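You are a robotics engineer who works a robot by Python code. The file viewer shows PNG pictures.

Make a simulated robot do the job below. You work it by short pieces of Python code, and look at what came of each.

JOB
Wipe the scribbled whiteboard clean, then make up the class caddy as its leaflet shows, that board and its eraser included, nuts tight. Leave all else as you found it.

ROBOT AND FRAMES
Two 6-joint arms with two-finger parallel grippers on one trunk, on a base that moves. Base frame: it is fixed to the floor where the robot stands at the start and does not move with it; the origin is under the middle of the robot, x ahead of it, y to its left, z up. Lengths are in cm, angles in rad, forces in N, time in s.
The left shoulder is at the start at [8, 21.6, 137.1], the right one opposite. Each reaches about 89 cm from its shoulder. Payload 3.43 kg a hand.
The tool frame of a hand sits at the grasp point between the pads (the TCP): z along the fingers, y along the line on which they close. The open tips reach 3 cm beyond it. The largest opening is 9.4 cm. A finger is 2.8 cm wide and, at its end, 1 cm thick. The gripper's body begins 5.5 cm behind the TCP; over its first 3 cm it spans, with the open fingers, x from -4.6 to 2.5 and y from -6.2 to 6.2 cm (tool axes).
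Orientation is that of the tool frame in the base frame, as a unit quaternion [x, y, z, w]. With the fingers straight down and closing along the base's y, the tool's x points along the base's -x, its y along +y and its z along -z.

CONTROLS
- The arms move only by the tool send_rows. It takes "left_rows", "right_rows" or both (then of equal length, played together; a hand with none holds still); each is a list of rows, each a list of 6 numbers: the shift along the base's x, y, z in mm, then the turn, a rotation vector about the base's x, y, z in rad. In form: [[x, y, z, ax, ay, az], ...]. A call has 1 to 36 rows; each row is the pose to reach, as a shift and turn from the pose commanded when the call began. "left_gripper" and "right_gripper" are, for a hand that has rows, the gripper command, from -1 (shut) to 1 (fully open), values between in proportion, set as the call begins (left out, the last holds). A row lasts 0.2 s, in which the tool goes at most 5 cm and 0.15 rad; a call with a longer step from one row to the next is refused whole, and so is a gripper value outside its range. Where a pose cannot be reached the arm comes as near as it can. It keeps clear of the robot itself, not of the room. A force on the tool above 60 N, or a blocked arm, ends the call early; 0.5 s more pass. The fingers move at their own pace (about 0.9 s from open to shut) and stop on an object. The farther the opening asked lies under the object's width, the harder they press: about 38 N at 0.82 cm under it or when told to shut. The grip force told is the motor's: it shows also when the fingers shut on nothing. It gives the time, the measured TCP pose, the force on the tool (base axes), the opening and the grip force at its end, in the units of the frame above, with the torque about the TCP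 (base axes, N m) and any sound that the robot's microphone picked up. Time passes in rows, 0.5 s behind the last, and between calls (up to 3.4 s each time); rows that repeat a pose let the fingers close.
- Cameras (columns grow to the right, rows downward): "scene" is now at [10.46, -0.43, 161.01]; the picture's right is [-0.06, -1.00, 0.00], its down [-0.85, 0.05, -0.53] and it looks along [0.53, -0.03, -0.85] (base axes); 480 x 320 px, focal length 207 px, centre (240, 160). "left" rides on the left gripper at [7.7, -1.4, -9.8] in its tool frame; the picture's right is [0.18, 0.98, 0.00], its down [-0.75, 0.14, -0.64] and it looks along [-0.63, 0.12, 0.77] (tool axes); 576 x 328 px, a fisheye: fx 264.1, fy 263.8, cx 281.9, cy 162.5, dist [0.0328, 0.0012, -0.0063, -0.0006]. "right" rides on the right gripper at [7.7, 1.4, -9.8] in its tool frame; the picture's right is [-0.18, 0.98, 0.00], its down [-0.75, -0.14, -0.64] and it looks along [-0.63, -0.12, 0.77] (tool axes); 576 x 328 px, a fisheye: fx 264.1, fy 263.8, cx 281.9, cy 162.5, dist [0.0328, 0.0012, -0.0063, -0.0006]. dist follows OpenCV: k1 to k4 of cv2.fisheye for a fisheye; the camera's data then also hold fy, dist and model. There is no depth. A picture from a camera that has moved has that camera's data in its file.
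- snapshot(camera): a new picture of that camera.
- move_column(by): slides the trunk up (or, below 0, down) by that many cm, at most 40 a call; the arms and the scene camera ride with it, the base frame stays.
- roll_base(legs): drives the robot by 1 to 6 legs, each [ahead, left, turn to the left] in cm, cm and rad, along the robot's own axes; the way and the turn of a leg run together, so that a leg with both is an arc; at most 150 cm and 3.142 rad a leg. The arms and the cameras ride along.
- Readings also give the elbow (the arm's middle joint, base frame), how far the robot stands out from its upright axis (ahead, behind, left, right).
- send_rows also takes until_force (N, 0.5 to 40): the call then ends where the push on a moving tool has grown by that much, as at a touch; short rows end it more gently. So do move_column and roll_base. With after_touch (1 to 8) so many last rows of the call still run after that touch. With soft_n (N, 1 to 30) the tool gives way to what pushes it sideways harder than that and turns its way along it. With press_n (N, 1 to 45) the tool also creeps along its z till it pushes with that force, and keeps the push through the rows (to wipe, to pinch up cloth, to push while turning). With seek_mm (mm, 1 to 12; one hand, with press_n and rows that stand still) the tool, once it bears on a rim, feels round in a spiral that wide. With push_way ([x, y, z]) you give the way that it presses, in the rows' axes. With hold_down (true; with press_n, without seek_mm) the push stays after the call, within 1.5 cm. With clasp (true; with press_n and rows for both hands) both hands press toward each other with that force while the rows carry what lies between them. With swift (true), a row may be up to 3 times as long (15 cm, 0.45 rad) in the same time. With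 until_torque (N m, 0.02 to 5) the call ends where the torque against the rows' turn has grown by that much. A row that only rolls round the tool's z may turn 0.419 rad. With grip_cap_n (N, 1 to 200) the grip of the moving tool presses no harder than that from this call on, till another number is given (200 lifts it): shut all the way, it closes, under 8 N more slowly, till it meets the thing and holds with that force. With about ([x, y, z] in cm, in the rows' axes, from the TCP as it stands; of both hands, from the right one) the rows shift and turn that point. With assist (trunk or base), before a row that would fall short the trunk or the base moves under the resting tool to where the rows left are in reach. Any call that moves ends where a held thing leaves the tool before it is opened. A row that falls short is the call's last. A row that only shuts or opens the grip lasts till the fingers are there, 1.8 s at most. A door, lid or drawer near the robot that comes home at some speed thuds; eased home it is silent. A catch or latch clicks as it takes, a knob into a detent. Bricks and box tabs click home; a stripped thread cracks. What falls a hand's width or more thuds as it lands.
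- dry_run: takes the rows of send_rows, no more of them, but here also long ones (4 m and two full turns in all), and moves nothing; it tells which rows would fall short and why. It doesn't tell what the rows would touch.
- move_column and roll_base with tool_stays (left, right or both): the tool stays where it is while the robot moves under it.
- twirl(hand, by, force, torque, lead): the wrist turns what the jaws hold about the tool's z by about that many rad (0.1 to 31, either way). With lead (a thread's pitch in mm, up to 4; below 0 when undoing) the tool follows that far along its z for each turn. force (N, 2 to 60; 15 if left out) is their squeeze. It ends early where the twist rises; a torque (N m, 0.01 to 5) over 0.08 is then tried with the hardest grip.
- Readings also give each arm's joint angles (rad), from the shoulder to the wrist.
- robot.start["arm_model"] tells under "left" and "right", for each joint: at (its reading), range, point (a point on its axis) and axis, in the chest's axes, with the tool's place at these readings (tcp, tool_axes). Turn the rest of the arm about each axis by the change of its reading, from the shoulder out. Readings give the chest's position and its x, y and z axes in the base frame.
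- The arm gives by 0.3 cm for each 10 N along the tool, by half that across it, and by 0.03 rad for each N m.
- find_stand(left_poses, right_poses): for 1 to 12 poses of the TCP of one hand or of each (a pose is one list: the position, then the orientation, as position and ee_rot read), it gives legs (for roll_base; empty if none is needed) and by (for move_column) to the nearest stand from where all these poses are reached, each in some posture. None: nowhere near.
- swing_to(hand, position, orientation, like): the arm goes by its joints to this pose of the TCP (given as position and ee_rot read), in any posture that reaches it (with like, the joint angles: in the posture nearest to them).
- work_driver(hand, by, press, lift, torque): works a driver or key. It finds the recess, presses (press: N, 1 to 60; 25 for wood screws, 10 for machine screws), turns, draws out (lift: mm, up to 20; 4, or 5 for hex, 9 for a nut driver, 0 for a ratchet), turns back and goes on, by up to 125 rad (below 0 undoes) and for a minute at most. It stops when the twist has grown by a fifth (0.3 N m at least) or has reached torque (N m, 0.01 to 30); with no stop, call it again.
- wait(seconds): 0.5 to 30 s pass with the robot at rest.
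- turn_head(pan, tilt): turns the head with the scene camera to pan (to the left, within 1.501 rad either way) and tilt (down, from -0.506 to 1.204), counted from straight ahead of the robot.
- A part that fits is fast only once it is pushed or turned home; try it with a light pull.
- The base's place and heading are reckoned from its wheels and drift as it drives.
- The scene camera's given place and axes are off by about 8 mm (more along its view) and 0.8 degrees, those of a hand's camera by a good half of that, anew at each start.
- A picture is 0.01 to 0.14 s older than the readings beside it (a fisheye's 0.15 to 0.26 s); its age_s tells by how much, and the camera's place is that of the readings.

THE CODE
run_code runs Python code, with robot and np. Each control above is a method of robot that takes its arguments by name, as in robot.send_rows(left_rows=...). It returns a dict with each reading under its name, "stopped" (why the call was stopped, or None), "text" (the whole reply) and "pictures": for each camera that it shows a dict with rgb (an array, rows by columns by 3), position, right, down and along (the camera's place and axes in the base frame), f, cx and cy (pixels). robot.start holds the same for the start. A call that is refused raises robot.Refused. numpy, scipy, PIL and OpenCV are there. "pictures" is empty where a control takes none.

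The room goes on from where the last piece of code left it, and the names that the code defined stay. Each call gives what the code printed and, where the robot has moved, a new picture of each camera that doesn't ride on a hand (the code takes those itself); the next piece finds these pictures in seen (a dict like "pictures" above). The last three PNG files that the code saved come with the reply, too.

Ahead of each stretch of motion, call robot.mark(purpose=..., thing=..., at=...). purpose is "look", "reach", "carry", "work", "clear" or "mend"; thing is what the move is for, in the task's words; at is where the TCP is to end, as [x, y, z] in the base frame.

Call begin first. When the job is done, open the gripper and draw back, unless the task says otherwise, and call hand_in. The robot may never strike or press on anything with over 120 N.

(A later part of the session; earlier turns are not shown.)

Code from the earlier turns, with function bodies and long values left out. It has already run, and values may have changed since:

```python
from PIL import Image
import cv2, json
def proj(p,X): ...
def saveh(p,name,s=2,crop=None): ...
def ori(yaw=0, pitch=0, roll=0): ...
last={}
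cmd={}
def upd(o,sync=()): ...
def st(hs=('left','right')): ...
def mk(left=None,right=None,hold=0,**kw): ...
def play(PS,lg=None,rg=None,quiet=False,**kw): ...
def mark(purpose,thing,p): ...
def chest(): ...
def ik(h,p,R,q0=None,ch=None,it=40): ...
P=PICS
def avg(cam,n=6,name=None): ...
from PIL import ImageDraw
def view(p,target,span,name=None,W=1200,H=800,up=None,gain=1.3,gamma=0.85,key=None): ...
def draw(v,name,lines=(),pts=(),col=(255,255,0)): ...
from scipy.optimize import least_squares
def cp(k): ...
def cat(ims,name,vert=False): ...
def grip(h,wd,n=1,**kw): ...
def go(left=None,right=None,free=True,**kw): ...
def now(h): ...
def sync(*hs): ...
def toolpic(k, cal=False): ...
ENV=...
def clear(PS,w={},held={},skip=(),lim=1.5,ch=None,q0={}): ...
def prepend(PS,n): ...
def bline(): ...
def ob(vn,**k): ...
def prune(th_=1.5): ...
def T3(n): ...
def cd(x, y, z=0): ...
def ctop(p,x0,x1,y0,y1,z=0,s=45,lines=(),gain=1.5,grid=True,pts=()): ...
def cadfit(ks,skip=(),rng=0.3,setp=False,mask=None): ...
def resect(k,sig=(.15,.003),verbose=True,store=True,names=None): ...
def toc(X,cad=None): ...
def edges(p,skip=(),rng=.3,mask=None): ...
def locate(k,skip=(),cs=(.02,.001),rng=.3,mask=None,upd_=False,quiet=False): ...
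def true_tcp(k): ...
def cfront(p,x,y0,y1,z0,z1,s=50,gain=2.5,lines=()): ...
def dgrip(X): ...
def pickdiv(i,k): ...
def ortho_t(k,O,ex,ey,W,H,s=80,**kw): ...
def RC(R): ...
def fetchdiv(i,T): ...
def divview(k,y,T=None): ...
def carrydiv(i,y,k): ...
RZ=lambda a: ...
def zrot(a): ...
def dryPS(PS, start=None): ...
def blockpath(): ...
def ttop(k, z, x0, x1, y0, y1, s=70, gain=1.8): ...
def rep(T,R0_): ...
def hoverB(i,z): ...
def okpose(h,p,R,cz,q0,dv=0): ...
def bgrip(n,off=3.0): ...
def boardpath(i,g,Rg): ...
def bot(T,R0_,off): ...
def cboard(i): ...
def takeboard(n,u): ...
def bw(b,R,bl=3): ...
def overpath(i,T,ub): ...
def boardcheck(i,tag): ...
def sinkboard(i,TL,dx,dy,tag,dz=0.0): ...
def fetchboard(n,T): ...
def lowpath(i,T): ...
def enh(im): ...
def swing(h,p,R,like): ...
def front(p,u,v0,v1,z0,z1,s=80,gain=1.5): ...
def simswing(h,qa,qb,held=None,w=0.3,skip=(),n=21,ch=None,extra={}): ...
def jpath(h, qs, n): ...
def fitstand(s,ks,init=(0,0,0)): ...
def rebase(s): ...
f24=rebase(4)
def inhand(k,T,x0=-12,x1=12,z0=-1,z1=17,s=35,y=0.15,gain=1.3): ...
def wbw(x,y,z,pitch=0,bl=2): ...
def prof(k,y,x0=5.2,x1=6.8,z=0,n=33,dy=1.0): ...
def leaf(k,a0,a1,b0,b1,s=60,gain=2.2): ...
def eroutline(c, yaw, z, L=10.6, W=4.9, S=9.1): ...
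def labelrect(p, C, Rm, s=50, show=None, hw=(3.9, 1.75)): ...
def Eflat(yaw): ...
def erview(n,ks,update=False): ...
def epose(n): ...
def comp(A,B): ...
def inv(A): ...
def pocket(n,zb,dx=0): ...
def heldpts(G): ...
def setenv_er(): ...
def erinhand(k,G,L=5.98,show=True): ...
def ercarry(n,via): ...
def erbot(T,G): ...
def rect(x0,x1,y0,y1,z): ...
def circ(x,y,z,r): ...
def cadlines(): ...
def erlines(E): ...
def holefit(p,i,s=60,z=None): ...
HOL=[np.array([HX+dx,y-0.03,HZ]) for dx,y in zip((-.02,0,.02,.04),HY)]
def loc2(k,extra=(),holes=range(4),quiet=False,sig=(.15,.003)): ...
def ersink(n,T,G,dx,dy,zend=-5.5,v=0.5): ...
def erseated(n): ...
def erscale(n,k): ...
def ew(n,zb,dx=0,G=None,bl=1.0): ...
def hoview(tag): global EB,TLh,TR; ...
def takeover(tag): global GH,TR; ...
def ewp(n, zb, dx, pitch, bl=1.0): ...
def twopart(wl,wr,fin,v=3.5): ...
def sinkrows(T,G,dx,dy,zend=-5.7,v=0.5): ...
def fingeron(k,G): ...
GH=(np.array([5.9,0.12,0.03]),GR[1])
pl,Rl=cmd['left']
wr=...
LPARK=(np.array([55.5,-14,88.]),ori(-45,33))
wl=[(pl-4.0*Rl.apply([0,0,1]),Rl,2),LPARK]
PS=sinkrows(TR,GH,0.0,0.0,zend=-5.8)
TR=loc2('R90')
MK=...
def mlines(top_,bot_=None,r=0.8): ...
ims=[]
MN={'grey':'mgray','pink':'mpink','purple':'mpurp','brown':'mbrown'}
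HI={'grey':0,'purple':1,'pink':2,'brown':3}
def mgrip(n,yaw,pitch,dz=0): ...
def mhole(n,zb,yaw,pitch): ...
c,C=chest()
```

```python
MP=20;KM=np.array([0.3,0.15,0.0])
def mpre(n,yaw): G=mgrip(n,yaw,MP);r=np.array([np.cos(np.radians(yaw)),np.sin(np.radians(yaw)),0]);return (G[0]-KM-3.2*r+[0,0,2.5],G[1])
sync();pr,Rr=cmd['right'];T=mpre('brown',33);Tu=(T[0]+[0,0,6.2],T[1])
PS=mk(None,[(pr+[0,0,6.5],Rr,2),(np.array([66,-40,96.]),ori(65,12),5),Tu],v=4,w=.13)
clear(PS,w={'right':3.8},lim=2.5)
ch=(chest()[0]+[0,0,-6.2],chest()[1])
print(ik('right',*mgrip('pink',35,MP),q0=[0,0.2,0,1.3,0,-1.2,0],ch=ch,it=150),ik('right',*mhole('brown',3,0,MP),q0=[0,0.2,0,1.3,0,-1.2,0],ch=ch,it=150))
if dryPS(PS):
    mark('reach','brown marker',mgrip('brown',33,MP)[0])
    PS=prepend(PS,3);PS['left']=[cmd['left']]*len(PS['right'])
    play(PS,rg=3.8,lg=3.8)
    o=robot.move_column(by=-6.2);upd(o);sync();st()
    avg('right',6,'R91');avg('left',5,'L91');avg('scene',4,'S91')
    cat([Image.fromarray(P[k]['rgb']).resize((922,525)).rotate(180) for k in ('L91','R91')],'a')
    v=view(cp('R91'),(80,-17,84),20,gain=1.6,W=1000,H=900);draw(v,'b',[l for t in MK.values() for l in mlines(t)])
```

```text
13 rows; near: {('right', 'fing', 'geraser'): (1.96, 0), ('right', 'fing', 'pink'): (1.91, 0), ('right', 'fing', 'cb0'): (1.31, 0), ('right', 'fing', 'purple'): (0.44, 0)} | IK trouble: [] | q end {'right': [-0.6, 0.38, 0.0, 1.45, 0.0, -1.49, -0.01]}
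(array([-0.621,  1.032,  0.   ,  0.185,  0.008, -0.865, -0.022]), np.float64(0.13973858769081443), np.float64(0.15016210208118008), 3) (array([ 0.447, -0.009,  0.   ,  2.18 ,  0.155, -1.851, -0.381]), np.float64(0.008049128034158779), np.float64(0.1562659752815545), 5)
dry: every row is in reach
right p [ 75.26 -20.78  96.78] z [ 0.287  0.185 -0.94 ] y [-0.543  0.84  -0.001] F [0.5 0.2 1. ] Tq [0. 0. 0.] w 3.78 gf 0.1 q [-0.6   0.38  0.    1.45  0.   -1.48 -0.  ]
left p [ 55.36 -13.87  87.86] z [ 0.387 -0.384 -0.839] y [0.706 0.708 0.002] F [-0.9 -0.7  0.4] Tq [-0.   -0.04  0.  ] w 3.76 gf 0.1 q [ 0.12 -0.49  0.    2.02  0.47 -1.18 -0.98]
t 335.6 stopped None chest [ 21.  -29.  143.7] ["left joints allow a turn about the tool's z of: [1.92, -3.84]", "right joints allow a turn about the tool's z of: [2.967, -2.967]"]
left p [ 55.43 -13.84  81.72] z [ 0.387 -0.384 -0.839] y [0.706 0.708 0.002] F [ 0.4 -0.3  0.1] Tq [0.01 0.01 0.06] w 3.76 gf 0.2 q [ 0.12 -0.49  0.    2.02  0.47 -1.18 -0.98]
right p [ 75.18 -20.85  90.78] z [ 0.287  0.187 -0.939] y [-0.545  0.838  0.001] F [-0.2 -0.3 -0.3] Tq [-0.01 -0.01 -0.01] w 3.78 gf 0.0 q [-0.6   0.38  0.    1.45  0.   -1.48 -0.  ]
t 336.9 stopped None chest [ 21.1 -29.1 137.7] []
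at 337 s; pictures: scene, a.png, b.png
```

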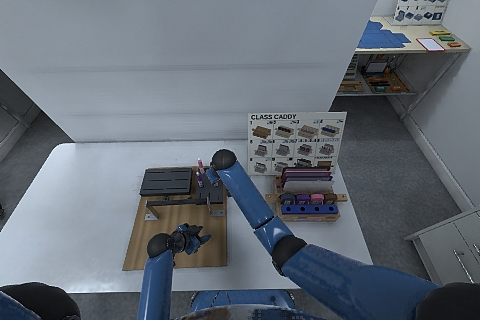

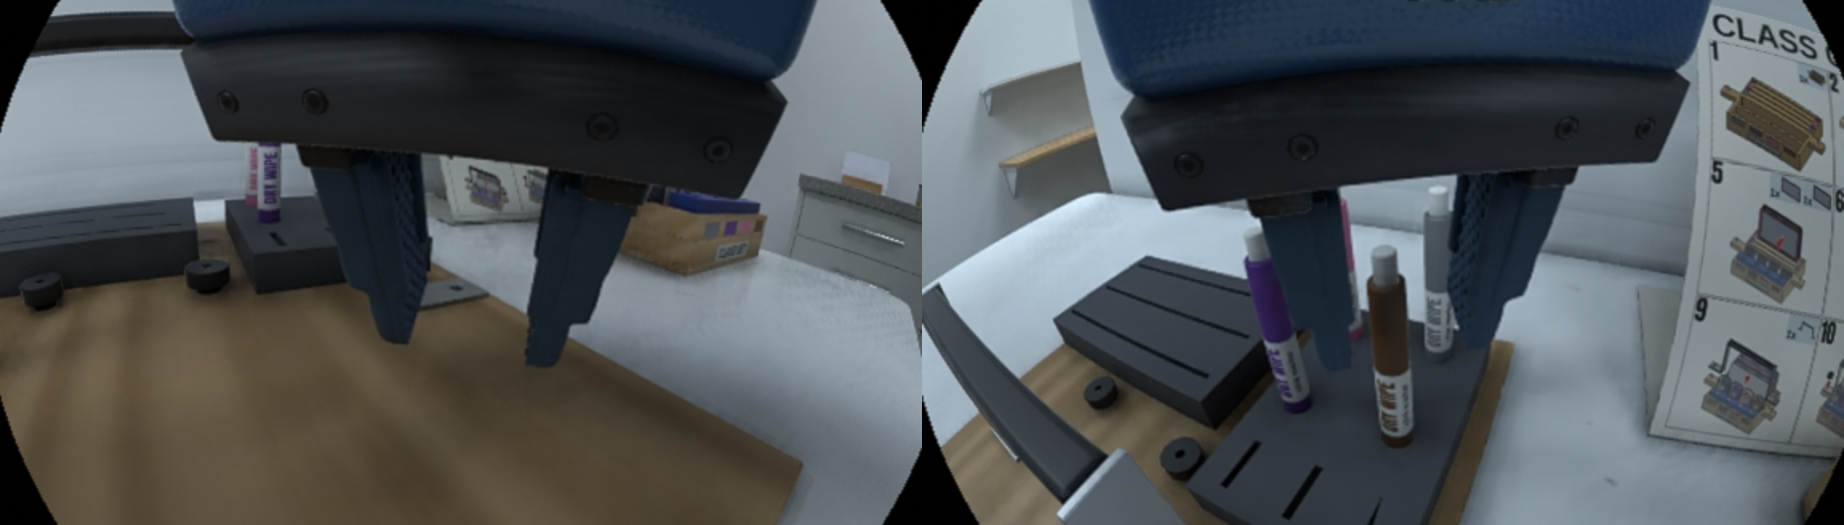

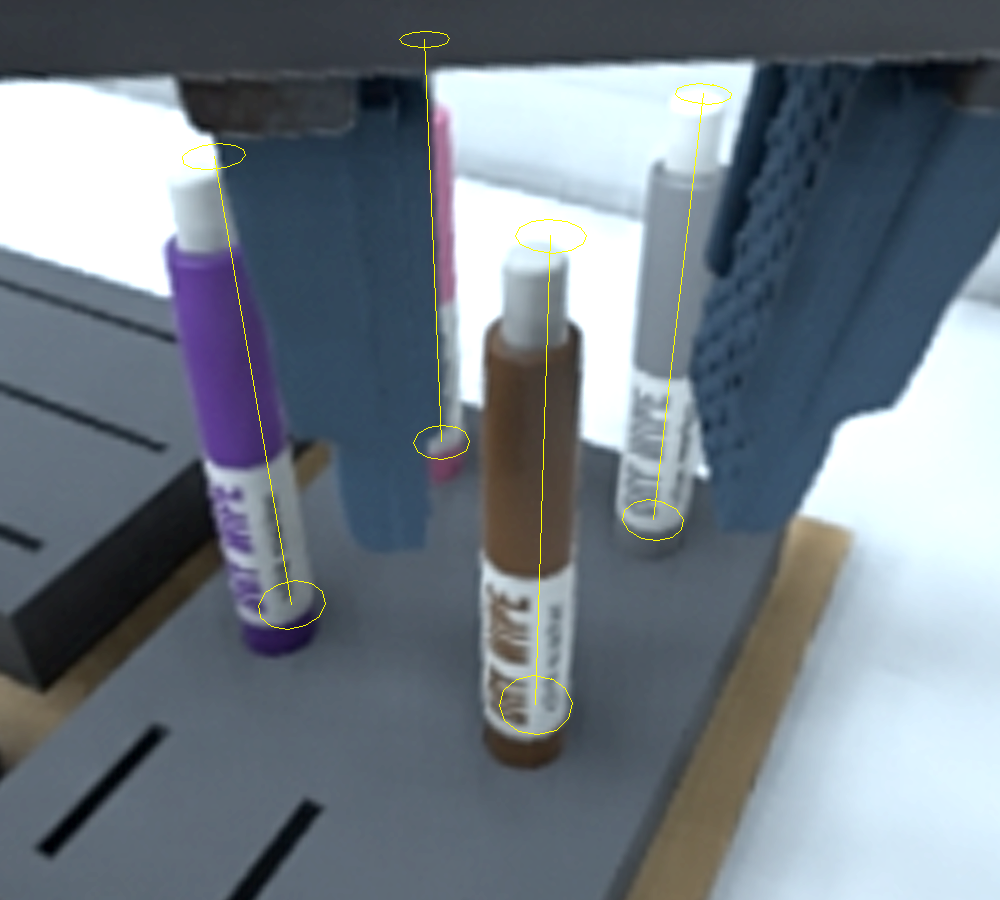

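```python
def edgefit(pics,model,x0,sig,rngs=(.5,.3,.2),minstep=10,ret=False):
    # model(x,p) -> X (n,3), D (n,3) search directions
    x=np.array(x0,float);x0=x.copy();sig=np.array(sig,float)
    for rng in rngs:
        obs=[]
        for p in pics:
            X,D=model(x,p);im=p['rgb'].astype(np.float32);H,W=im.shape[:2];t=np.linspace(-1,1,31);o=[]
            for i in range(len(X)):
                a,b=proj(p,np.array([X[i]-D[i]*rng,X[i]+D[i]*rng]));L=np.linalg.norm(b-a)
                if L<1e-6: continue
                d=(b-a)/L;L=max(L,5.0);c=proj(p,X[i])[0];uv=(c+t[:,None]*d*L/2)
                if uv.min()<2 or uv[:,0].max()>W-3 or uv[:,1].max()>H-3: continue
                uv=uv.astype(np.float32);col=cv2.remap(im,uv[None,:,0],uv[None,:,1],cv2.INTER_CUBIC)[0]
                g=np.linalg.norm(np.diff(col,axis=0),axis=1)/(L/30);j=g.argmax()
                if j<2 or j>27 or g[j]<minstep: continue
                m=np.clip(g-.55*g[j],0,None)*(np.abs(np.arange(30)-j)*L/30<1.6);o.append((i,c+d*(m*(t[1:]+t[:-1])/2).sum()/m.sum()*L/2,d))
            obs.append(o)
        def res(x):
            r=[]
            for p,o in zip(pics,obs):
                if not o: continue
                X,D=model(x,p);idx=[e[0] for e in o];r.append(((proj(p,X[idx])-np.array([e[1] for e in o]))*np.array([e[2] for e in o])).sum(1))
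            return np.concatenate(r)
        f=lambda x:np.r_[(lambda r:np.sign(r)*np.sqrt(np.log1p(r*r)))(res(x)/0.5),(x-x0)/sig]
        r=least_squares(f,x,x_scale=sig);x=r.x
    sd=np.sqrt(np.diag(np.linalg.inv(r.jac.T@r.jac)));print('edges',[len(o) for o in obs],'med',np.median(np.abs(res(x))).round(2))
    return (x,sd,obs) if ret else (x,sd)
MPF=np.array([0.84,1.35,6.0,10.7,14.0]) # radius, rings, length
def mmodel(x,p,prof=None,smin=1.9,smax=10.3,rings=(1,2,3),bottom=False):
    prof=MPF if prof is None else prof;T=x[:3];ax=np.array([x[3],x[4],-1.]);ax/=np.linalg.norm(ax);X=[];D=[]
    def fr(s):
        c=T+ax*s;v=p['position']-c;v-=ax*(v@ax);d=np.linalg.norm(v);v/=d;return c,v,np.cross(ax,v),d
    for s in np.linspace(smin,smax,18):
        c,v,l,d=fr(s);k=prof[0]/d
        for sg in (1,-1): n=k*v+sg*np.sqrt(1-k*k)*l;X.append(c+prof[0]*n);D.append(n)
    for i in rings:
        if i==1: continue
        c,v,l,d=fr(prof[i])
        for a in np.radians([-45,-30,-15,0,15,30,45]): X.append(c+prof[0]*(np.cos(a)*v+np.sin(a)*l));D.append(ax*1.6)
    if bottom:
        c,v,l,d=fr(prof[4])
        for a in np.radians([-45,-30,-15,0,15,30,45]): X.append(c+prof[0]*(np.cos(a)*v+np.sin(a)*l));D.append(ax*1.6)
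    return np.array(X),np.array(D)
def showfit(p,X,D,target,span,obs=None,W=600,H=900,gain=1.6,up=None):
    v=view(p,target,span,gain=gain,W=W,H=H,up=up);im=Image.fromarray(v['rgb']);dr=ImageDraw.Draw(im)
    for x,y in proj(v,X): dr.ellipse([x-2,y-2,x+2,y+2],outline=(255,255,0))
    return im
loc2('R91')
pics=[cp(k) for k in ('R91','R76','R77','L76')]
for n in ('brown',):
    x,sd=edgefit(pics,lambda x,p:mmodel(x,p,np.r_[x[5],1.35,x[6:8],14]),np.r_[MK[n]+[-.15,.15,0],0,0,.84,6,10.7],[.4,.4,.01,.03,.03,.05,.5,.5],rngs=(.5,.4,.3,.2));print(n,x.round(3),sd.round(3))
cat([showfit(p,*mmodel(x,p,np.r_[x[5],1.35,x[6:8],14]),x[:3]-[0,0,6],9,W=450) for p in pics],'a')
```

```text
R91 pts 17 + 0 med 0.12 near res [] dpos [0.38 0.05 0.03] drot [ 0.001 -0.002  0.003]
edges [49, 48, 50, 40] med 0.31
brown [ 78.418 -18.581  89.7    -0.001  -0.008   0.82    5.834  10.346] [0.032 0.024 0.01  0.005 0.004 0.007 0.02  0.022]
at 337 s; pictures: a.png
```

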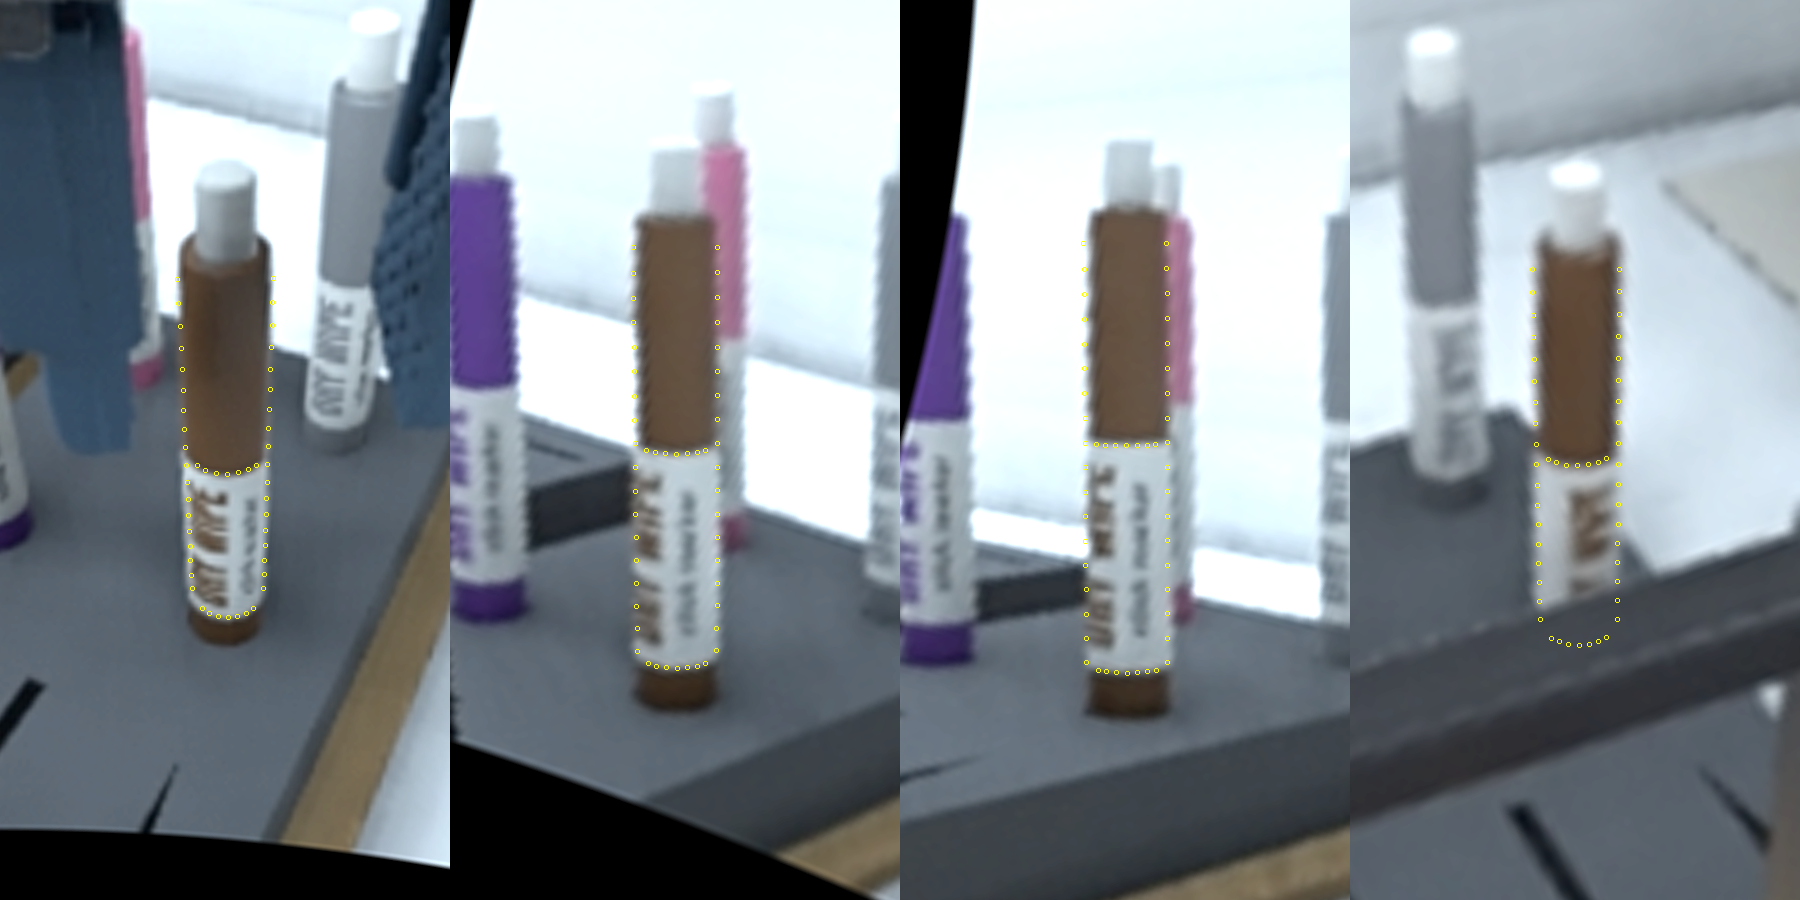

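```python
MPF=np.array([0.81,1.35,5.83,10.35,14.0]);MX={'brown':x[:5].copy()}
for n,ks in (('grey',('R91','R76','R77','L76')),('purple',('R91','R76','L76','L91')),('pink',('L76','R91','R76'))):
    if 'L91' in ks: loc2('L91')
    x,sd=edgefit([cp(k) for k in ks],mmodel,np.r_[MK[n]+[-.25,0,0],0,0],[.3,.3,.03,.02,.02],rngs=(.4,.3,.2));print(n,x.round(3),sd.round(3));MX[n]=x
for n in MX: MK[n]=MX[n][:3]+np.r_[3*MX[n][3:5],0]
TR=true_tcp('R91');G=mgrip('brown',33,MP);cmd['right']=TR
PS=mk(None,[(G[0]+[-1.0,-.65,0.3],G[1],1),G],v=1.3);clear(PS,w={'right':3.8},lim=2.5)
play(PS,until_force=3)
avg('right',4,'R92');TR=loc2('R92');print(TR[0],G[0])
x,sd=edgefit([toolpic('R92',True)],lambda x,p:(lambda XD:(TR[1].inv().apply(XD[0]-TR[0]),TR[1].inv().apply(XD[1])))(mmodel(x,cp('R92'))),MX['brown'],[.3,.3,.03,.003,.003]);print(x.round(3),'in tool',TR[1].inv().apply(x[:3]+3*np.r_[x[3:5],-1]-TR[0]).round(2))
saveh(P['R92'],'a.png')
```

```text
edges [42, 49, 49, 50] med 0.29
grey [ 85.454 -18.496  89.687  -0.008  -0.007] [0.037 0.026 0.013 0.005 0.004]
L91 pts 5 + 0 med 0.21 near res [] dpos [0.19 0.23 0.04] drot [-0.    -0.001  0.006]
edges [45, 44, 41, 31] med 0.39
purple [ 78.322 -12.098  89.693  -0.001  -0.004] [0.031 0.027 0.012 0.005 0.004]
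edges [47, 24, 27] med 0.19
pink [ 85.318 -11.997  89.661   0.002  -0.005] [0.047 0.029 0.018 0.007 0.005]
6 rows; near: {('right', 'fing', 'mbrown'): (0.64, 4), ('right', 'fing', 'mpurp'): (2.34, 5)} | IK trouble: [] | q end {'right': [-0.6, 0.48, 0.0, 1.22, 0.0, -1.35, -0.0]}
right p [ 77.67 -18.99  88.17] z [ 0.279  0.188 -0.942] y [-0.545  0.839  0.006] F [-0.2  0.4 -0.2] Tq [-0.01  0.    0.01] w 3.78 gf 0.2 q [-0.6   0.47  0.    1.23  0.   -1.36 -0.  ]
t 339.1 stopped None chest [ 21.1 -29.1 137.7] ["right joints allow a turn about the tool's z of: [2.967, -2.967]"]
R92 pts 8 + 0 med 0.16 near res [] dpos [0.29 0.02 0.08] drot [-0.001 -0.002  0.002]
[ 77.979 -19.013  88.21 ] [ 77.926 -18.923  88.298]
edges [48] med 0.29
[ 78.39  -18.611  89.699  -0.     -0.009] in tool [-0.01  0.09  1.61]
at 339 s; pictures: scene, a.png
```

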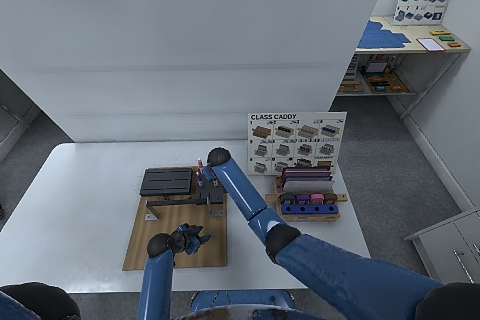

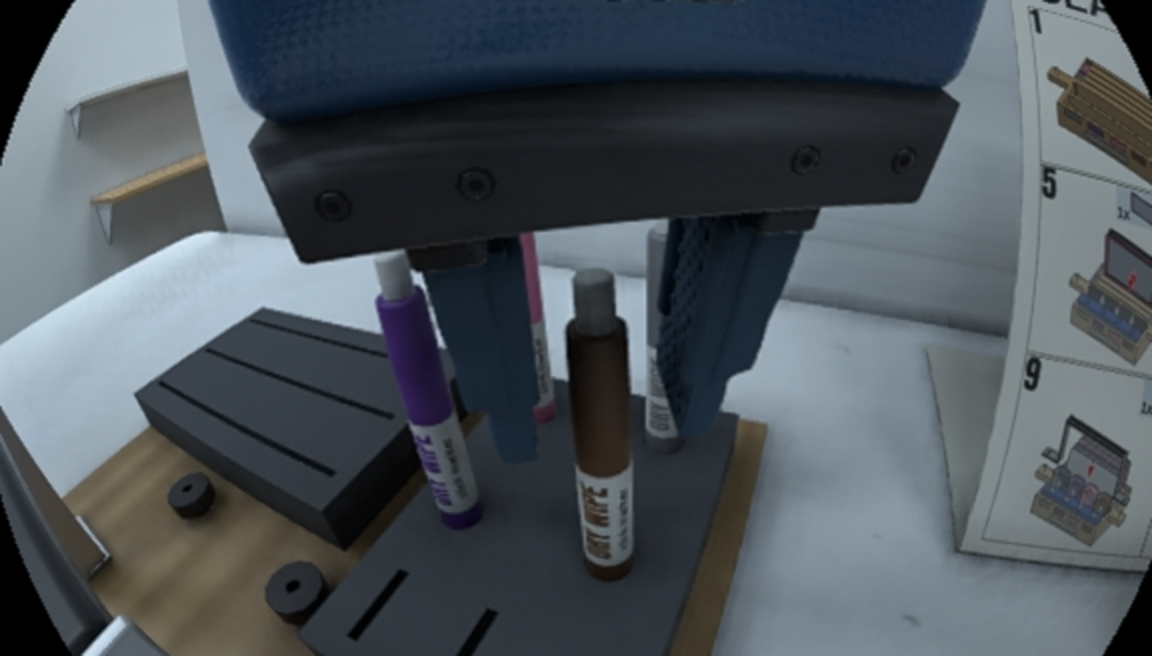

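```python
def mtool(k,x0,bottom=False,sig=(.3,.1,.15,.02,.01)):
    # marker in the "level" tool frame (tool frame turned back by the grip's pitch)
    p=toolpic(k,True);Q=ori(0,MPc).as_matrix();q=dict(p);q.update(position=Q@p['position'],right=Q@p['right'],down=Q@p['down'],along=Q@p['along'])
    x,sd=edgefit([q],lambda x,p:mmodel(x,p,smin=4.5 if not bottom else 5,smax=13.3 if bottom else 10.3,bottom=False),x0,sig,rngs=(.35,.25,.2));print('marker in hand',x.round(3),sd.round(3));return x,q
def mpts(x): 
    ax=np.r_[x[3:5],-1.];Q=ori(0,MPc);return Q.inv().apply(np.concatenate([x[:3]+ax*s+0.8*np.c_[np.cos(t),np.sin(t),0*t] for s in np.linspace(0,14,29) for t in [np.linspace(0,6.28,9)]]))
def mbot(x): return ori(0,MPc).inv().apply(x[:3]+14*np.r_[x[3:5],-1.])
def mw(n,zb,dx=0,dy=0,bl=1.0,yaw=0):
    R=RC(ori(yaw,MPc));h=HOL[HI[n]];return (cd(h[0]+dx,h[1]+dy,zb)-R.apply(mbot(XH))-KH,R,bl)
def mcarry(n):
    sync('right');p0,R0=cmd['right']
    wr=[(p0+[0,0,4.2],R0,1.0),(p0+[-2,-5,7.5],R0,4),(np.array([63,-37,98.]),ori(15,MPc),6),mw(n,3.6,-4,2,3),mw(n,3.1,bl=.6)]
    L=mk(None,[(p0+[0,0,3.2],R0)],v=1.2)['right'][:-1];c_=cmd['right'];cmd['right']=L[-1]
    A=mk(None,wr,v=3.8,w=.13)['right'];cmd['right']=A[-1];B=mk(None,[mw(n,2.0)],n=4)['right'];cmd['right']=c_
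    return {'right':L+A+B}
MPc=MP;KH=np.array([0.33,0.17,0.0])
grip('right',0,n=4)
avg('right',5,'R93');X0=np.r_[ori(0,MPc).apply([0,0,1.7])+[0,0,3],0,0];XH,q=mtool('R93',X0)
PS=mcarry('brown');ENV.pop('mbrown',None)
clear(PS,held={'right':mpts(XH)},lim=2.0)
ok=dryPS(PS)
```

```text
right p [ 77.6  -19.01  88.19] z [ 0.277  0.191 -0.942] y [-0.548  0.837  0.008] F [0.  0.7 2.3] Tq [ 0.08 -0.    0.01] w 1.47 gf 37.9 q [-0.6   0.47  0.    1.24  0.01 -1.36 -0.  ]
t 341.1 stopped None chest [ 21.  -29.1 137.7] ['left_mean force: [0.03, 0.02, 0.22]', 'right_mean force: [0.16, 0.21, 0.67]', "right joints allow a turn about the tool's z of: [2.967, -2.967]"]
edges [50] med 0.3
marker in hand [ 0.355 -0.039  1.445  0.014  0.002] [0.122 0.037 0.099 0.007 0.004]
25 rows; near: {('right', 'held', 'table'): (0.89, 0), ('right', 'held', 'tray'): (0.24, 0), ('right', 'held', 'mrack'): (-1.71, 1), ('right', 'held', 'cblock'): (0.45, 24)} | IK trouble: [] | q end {'right': [0.45, -0.03, 0.0, 2.16, 0.16, -1.81, -0.39]}
dry: every row is in reach
at 341 s; pictures: scene
```

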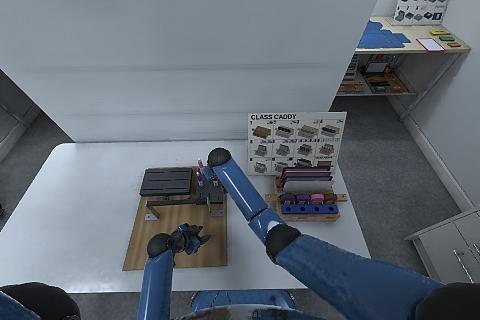

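```python
XH=np.array([0.5,0.0,1.47,0.004,0.0]);PS=mcarry('brown')
mark('carry','brown marker',mw('brown',-5.2)[0])
play(PS)
avg('right',8,'R94');avg('left',5,'L94');TR=loc2('R94',holes=(0,1,2))
saveh(P['R94'],'a.png')
def mworld(T,x):
    Q=T[1]*ori(0,MPc).inv();top_=T[0]+Q.apply(x[:3]);ax=Q.apply(np.r_[x[3:5],-1.]);return np.r_[top_,ax[:2]/-ax[2]]
xw=mworld(TR,XH);print(toc(xw[:3]+14*np.r_[xw[3:],-1]).round(2),HOL[3])
X,D=mmodel(xw,cp('R94'),smin=2,smax=14,bottom=True)
cat([showfit(cp('R94'),np.r_[X,circ(*HOL[3],.93)],D,cd(*HOL[3])+[0,0,3],8,W=900,gain=2,up=np.array([0,0,1.])),showfit(cp('L94'),X,D,cd(*HOL[3])+[0,0,1],10,W=900,gain=2)],'b')
```

```text
right p [ 63.12 -65.56  95.71] z [ 0.342 -0.012 -0.939] y [ 0.031  1.    -0.002] F [ 0.1  0.2 -0.9] Tq [-0.04 -0.01  0.05] w 1.47 gf 38.4 q [ 0.45 -0.04  0.    2.17  0.15 -1.81 -0.39]
t 346.6 stopped None chest [ 21.1 -29.1 137.7] ["right joints allow a turn about the tool's z of: [3.316, -2.618]"]
R94 pts 14 + 3 med 0.19 near res [[-0.1, 0.1], [-0.0, -0.0], [0.1, -0.0]] dpos [0.27 0.21 0.02] drot [-0.    -0.002 -0.001]
[[-2.46 -8.54  1.96]] [-2.45 -8.55  1.5 ]
at 347 s; pictures: scene, a.png, b.png
```

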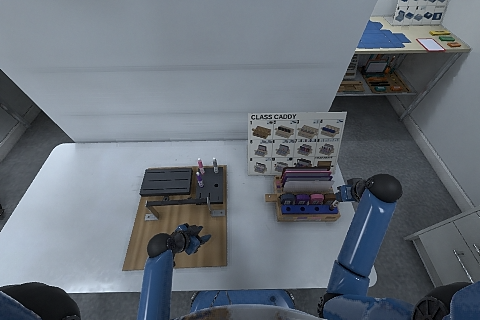

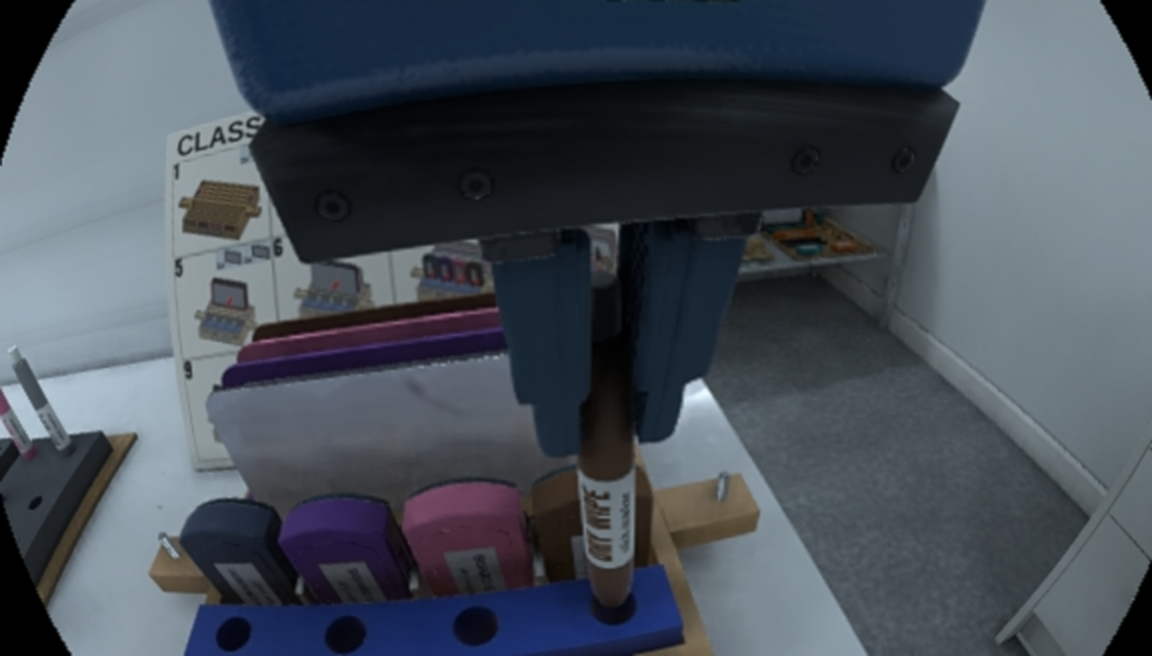

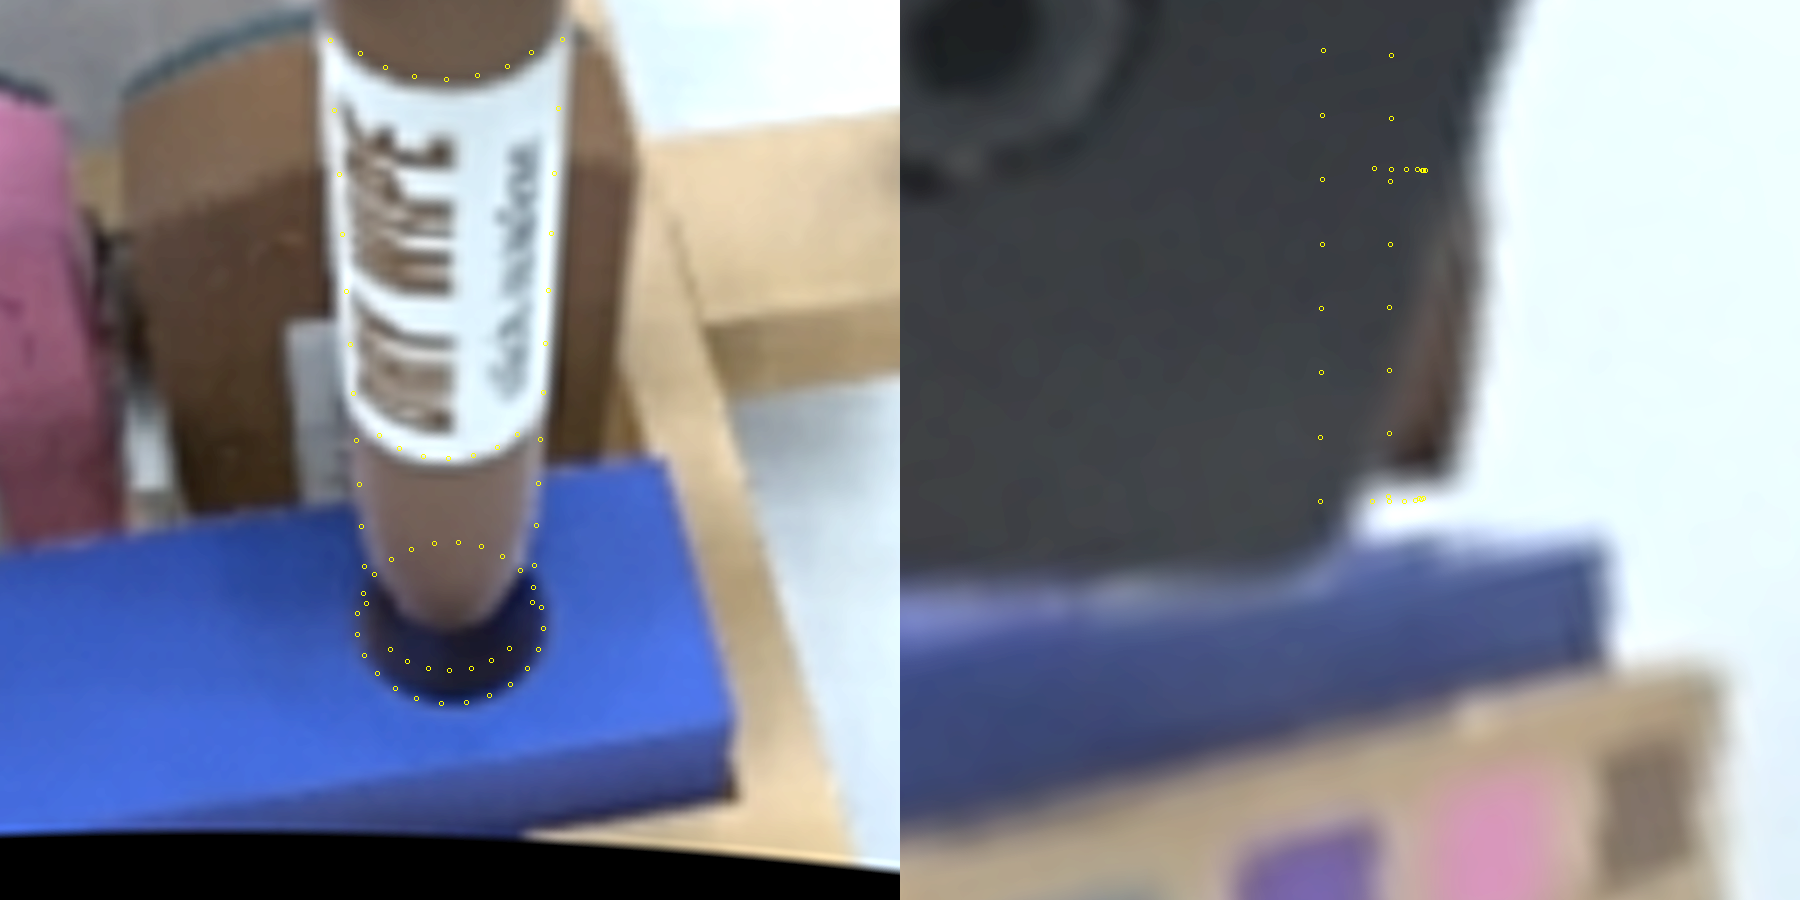

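```python
def msink(n,T,dx=0,dy=0):
    xw=mworld(T,XH);b=toc(xw[:3]+14*np.r_[xw[3:],-1])[0];cmd['right']=T
    d=lambda z,e=0:T[0]+cd(dx+e,dy,z-b[2])-cd(0,0,0)
    go(None,[(d(b[2]-0.2),T[1],0),(d(-5.7,6*XH[3]),T[1])],free=False,v=0.5,until_force=2.5)
    T2=now('right');print('bottom z',(b[2]+T2[0][2]-T[0][2]).round(2))
msink('brown',TR)
avg('right',4,'R95');saveh(P['R95'],'a.png')
```

```text
right p [ 63.09 -65.46  88.4 ] z [ 0.343 -0.013 -0.939] y [ 0.032  0.999 -0.002] F [-0.1 -0.5  1. ] Tq [ 0.04  0.05 -0.02] w 1.47 gf 37.9 q [ 0.45 -0.1   0.    2.    0.15 -1.57 -0.42]
t 350.7 stopped stopped in row 18 (right hand): the force on the tool changed by as much as was asked; the commanded pose now lies on the row's line, as far along as the tool got chest [ 21.1 -29.1 137.7] ["right joints allow a turn about the tool's z of: [3.316, -2.443]", "stopped in row 18 (right hand): the force on the tool changed by as much as was asked; the commanded pose now lies on the row's line, as far along as the tool got"]
bottom z -5.39
at 351 s; pictures: scene, a.png
```

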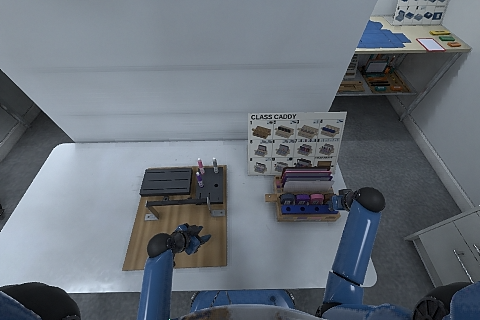

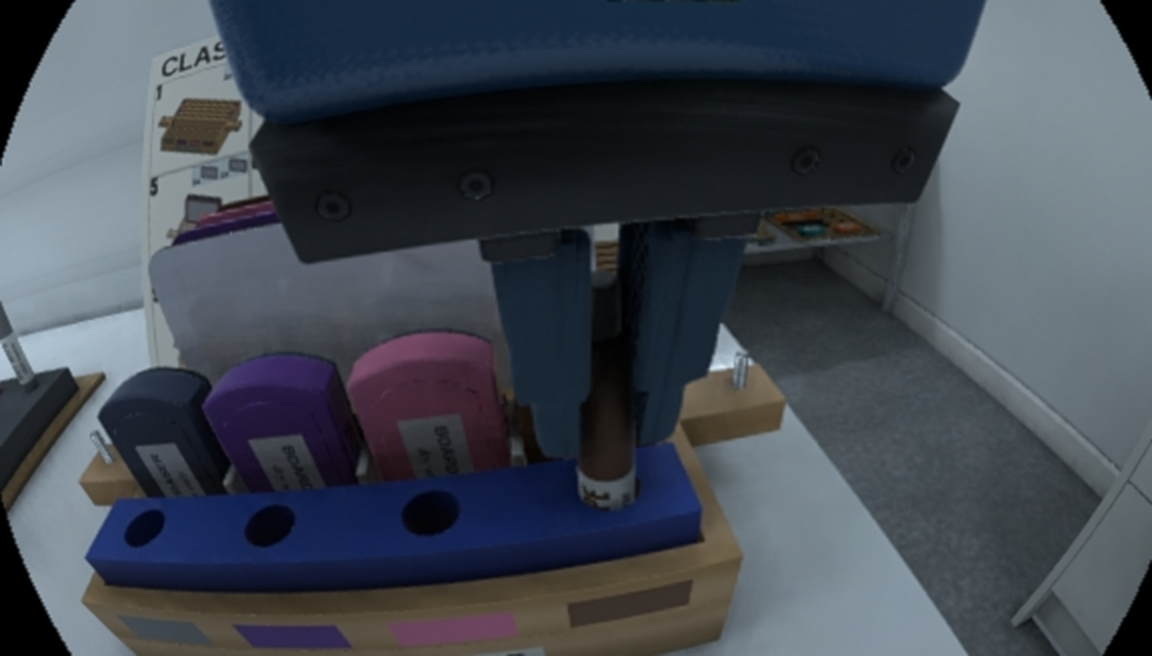

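```python
def mseated(n): ENV['cm'+n]=(cd(*HOL[HI[n]][:2],1.7),np.array([.8,.8,7.0]),RZ(0))
def mfetch(prev,n,yaw,tag):
    global TR
    mseated(prev);sync('right');pr,Rr=cmd['right'];G=mgrip(n,yaw,MPc);r=np.array([np.cos(np.radians(yaw)),np.sin(np.radians(yaw)),0])
    T=(G[0]-np.array([.33,.05,.05])-3.0*r+[0,0,2.8],G[1])
    PS=mk(None,[(pr+[-1.2,0,6.8],Rr,2),(np.array([66,-38,96.]),ori(yaw*.55,MPc),6),(T[0]-3.5*r+[0,0,2.5],T[1],3),T],v=4,w=.13)
    clear(PS,w={'right':3.8},lim=2.0);clear({'right':[G]},w={'right':3.8},lim=2.5)
    if not dryPS({'right':PS['right']+[(G[0]-np.array([.33,.05,.05]),G[1])]}): return False
    mark('reach',n+' marker',G[0]);play(prepend(PS,3),rg=3.8)
    avg('right',6,'R'+tag);TR=loc2('R'+tag)
    x,sd=edgefit([cp('R'+tag)],mmodel,MX[n],[.3,.3,.03,.004,.004],rngs=(.4,.3,.2));print(n,MX[n].round(3),'->',x.round(3),sd.round(3));MX[n]=x;MK[n]=x[:3]+np.r_[3*x[3:5],0]
    cat([Image.fromarray(P['R'+tag]['rgb']).resize((1152,656)).rotate(180),showfit(cp('R'+tag),*mmodel(x,cp('R'+tag)),x[:3]-[0,0,6],7,W=400,H=656,up=np.array([0,0,1.]))],'a');return True
mfetch('brown','purple',36,'96')
```

```text
18 rows; near: {('right', 'fing', 'pink'): (1.88, 0), ('right', 'fing', 'brown'): (1.83, 0), ('right', 'fing', 'cmbrown'): (1.0, 1), ('right', 'fing', 'hbar'): (1.88, 14), ('right', 'fing', 'hupR'): (1.68, 14), ('right', 'fing', 'mpurp'): (1.56, 17)} | IK trouble: [] | q end {'right': [-0.7, 0.49, 0.0, 1.28, -0.01, -1.42, 0.04]}
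1 rows; near: {('right', 'fing', 'mpurp'): (0.65, 0)} | IK trouble: [] | q end {'right': [-0.69, 0.61, 0.0, 1.0, -0.01, -1.26, 0.04]}
dry: every row is in reach
right p [ 75.02 -14.12  91.2 ] z [ 0.277  0.199 -0.94 ] y [-0.586  0.81  -0.001] F [-0.1  0.   0. ] Tq [ 0.02 -0.01  0.  ] w 3.79 gf 0.1 q [-0.7   0.5   0.    1.28 -0.02 -1.43  0.04]
t 355.8 stopped None chest [ 21.1 -29.1 137.7] ["right joints allow a turn about the tool's z of: [2.967, -2.967]"]
R96 pts 4 + 0 med 0.19 near res [] dpos [0.26 0.19 0.08] drot [ 0.001 -0.002  0.004]
edges [50] med 0.36
purple [ 78.322 -12.098  89.693  -0.001  -0.004] -> [ 78.246 -11.991  89.699  -0.001  -0.006] [0.037 0.023 0.029 0.003 0.003]
at 356 s; pictures: scene, a.png
```

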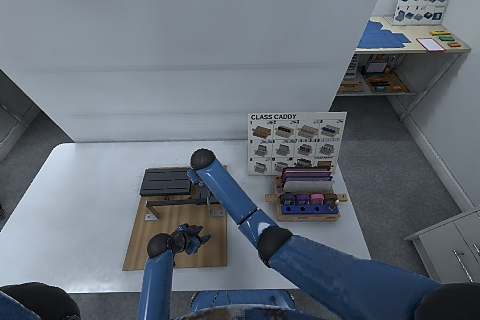

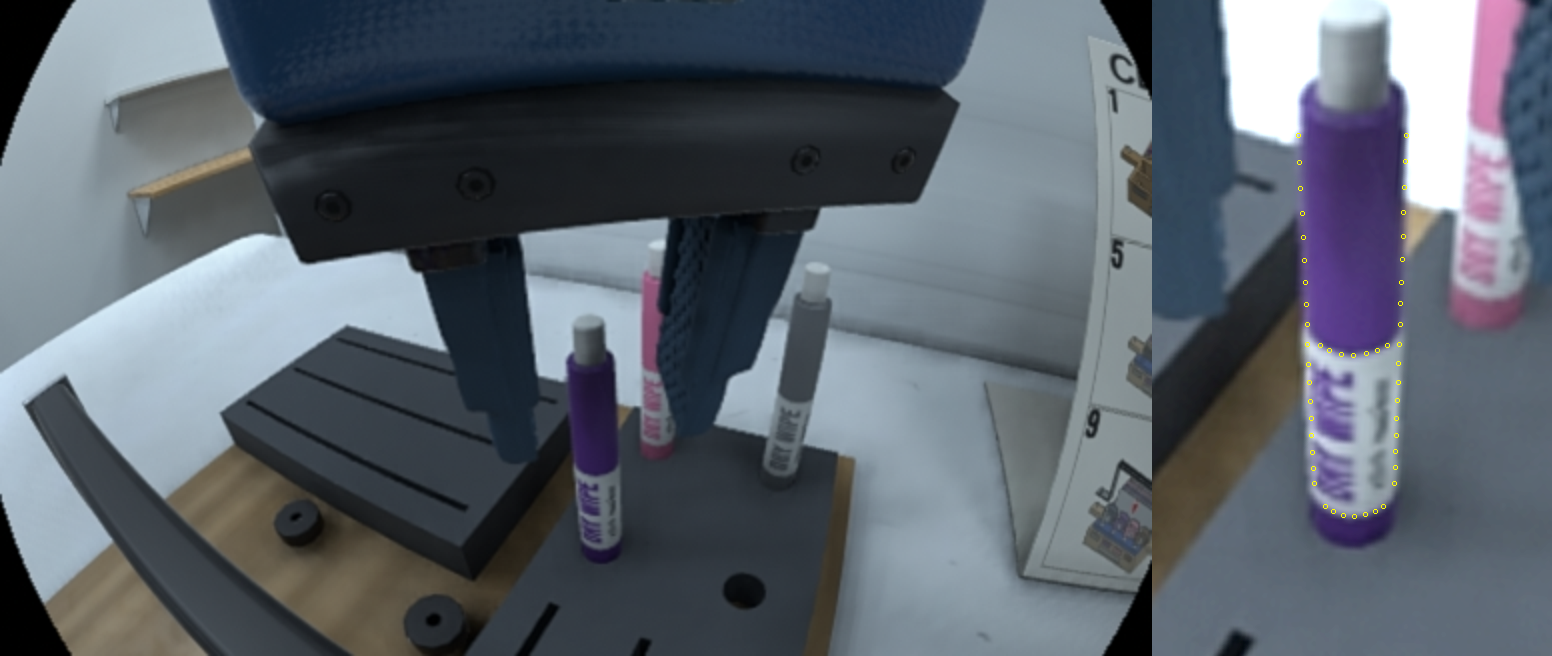

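```python
def mtake(n,yaw,tag,holes):
    global TR,XH
    G=mgrip(n,yaw,MPc);cmd['right']=TR;r=np.array([np.cos(np.radians(yaw)),np.sin(np.radians(yaw)),0])
    PS=mk(None,[(G[0]-1.2*r+[0,0,0.3],G[1],1),G],v=1.3);play(PS,until_force=3,quiet=True)
    if last['stopped']: st();return
    grip('right',0,n=4)
    if not 1.3<last['right_gripper_width']<1.7: return
    avg('right',5,'Rg'+tag);X0=np.r_[ori(0,MPc).apply([0,0,1.7])+[0,0,3],0,0];XH,q=mtool('Rg'+tag,X0,sig=(.15,.1,.12,.008,.005))
    PS=mcarry(n);ENV.pop(MN[n],None)
    clear(PS,held={'right':mpts(XH)},lim=2.5)
    if not dryPS(PS): return
    return PS
def mhover(n,PS,tag,holes):
    global TR
    mark('carry',n+' marker',mw(n,-5.2)[0]);play(PS)
    avg('right',8,'R'+tag);TR=loc2('R'+tag,holes=holes);i=HI[n]
    xw=mworld(TR,XH);print('bottom',toc(xw[:3]+14*np.r_[xw[3:],-1]).round(2),'hole',HOL[i],'tilt',xw[3:].round(4))
    X,D=mmodel(xw,cp('R'+tag),smin=2,smax=12)
    cat([Image.fromarray(P['R'+tag]['rgb']).resize((1152,656)).rotate(180),showfit(cp('R'+tag),np.r_[X,circ(*HOL[i],.93)],D,cd(*HOL[i])+[0,0,3],6,W=560,H=656,gain=2,up=np.array([0,0,1.]))],'a')
KH=np.array([0.28,0.19,0.0])
PS=mtake('purple',36,'97',None)
```

```text
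right p [ 77.7  -12.6   88.44] z [ 0.273  0.2   -0.941] y [-0.584  0.812  0.004] F [1.4 0.9 0.7] Tq [0.08 0.03 0.02] w 1.5 gf 38.2 q [-0.69  0.6   0.    1.02 -0.01 -1.27  0.04]
t 359.4 stopped None chest [ 21.1 -29.1 137.7] ['left_mean force: [-0.06, 0.05, -0.02]', 'right_mean force: [-0.36, 0.03, -0.12]', "right joints allow a turn about the tool's z of: [2.967, -2.967]"]
edges [46] med 0.55
marker in hand [0.465 0.074 1.433 0.003 0.001] [0.087 0.031 0.078 0.005 0.004]
24 rows; near: {('right', 'held', 'table'): (0.99, 0), ('right', 'held', 'tray'): (0.34, 0), ('right', 'held', 'mrack'): (-1.65, 0), ('right', 'held', 'cblock'): (0.45, 23), ('right', 'held', 'purple'): (2.26, 19), ('right', 'held', 'caddy'): (2.0, 23)} | IK trouble: [] | q end {'right': [0.09, -0.12, 0.0, 2.25, 0.03, -1.78, -0.08]}
dry: every row is in reach
at 359 s; pictures: scene
```

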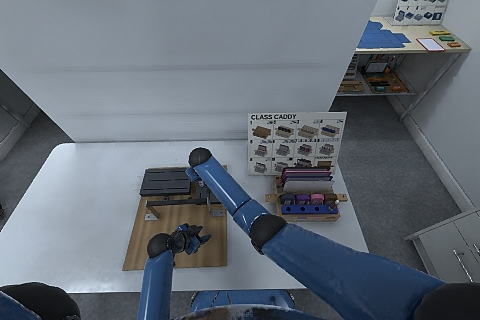

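```python
mhover('purple',PS,'98',(0,2))
```

```text
right p [ 63.6  -54.44  95.63] z [ 0.346 -0.013 -0.938] y [ 0.026  1.    -0.004] F [-0.5 -0.8  0. ] Tq [ 0.01 -0.03  0.  ] w 1.5 gf 38.3 q [ 0.09 -0.12  0.    2.25  0.03 -1.78 -0.08]
t 364.4 stopped None chest [ 21.1 -29.1 137.7] ["right joints allow a turn about the tool's z of: [2.967, -2.793]"]
R98 pts 14 + 2 med 0.12 near res [[0.1, 0.1], [-0.2, 0.1]] dpos [0.33 0.04 0.14] drot [ 0.002 -0.003  0.002]
bottom [[-2.3   2.69  1.87]] hole [-2.49  2.81  1.5 ] tilt [0.01  0.001]
at 364 s; pictures: scene, a.png
```

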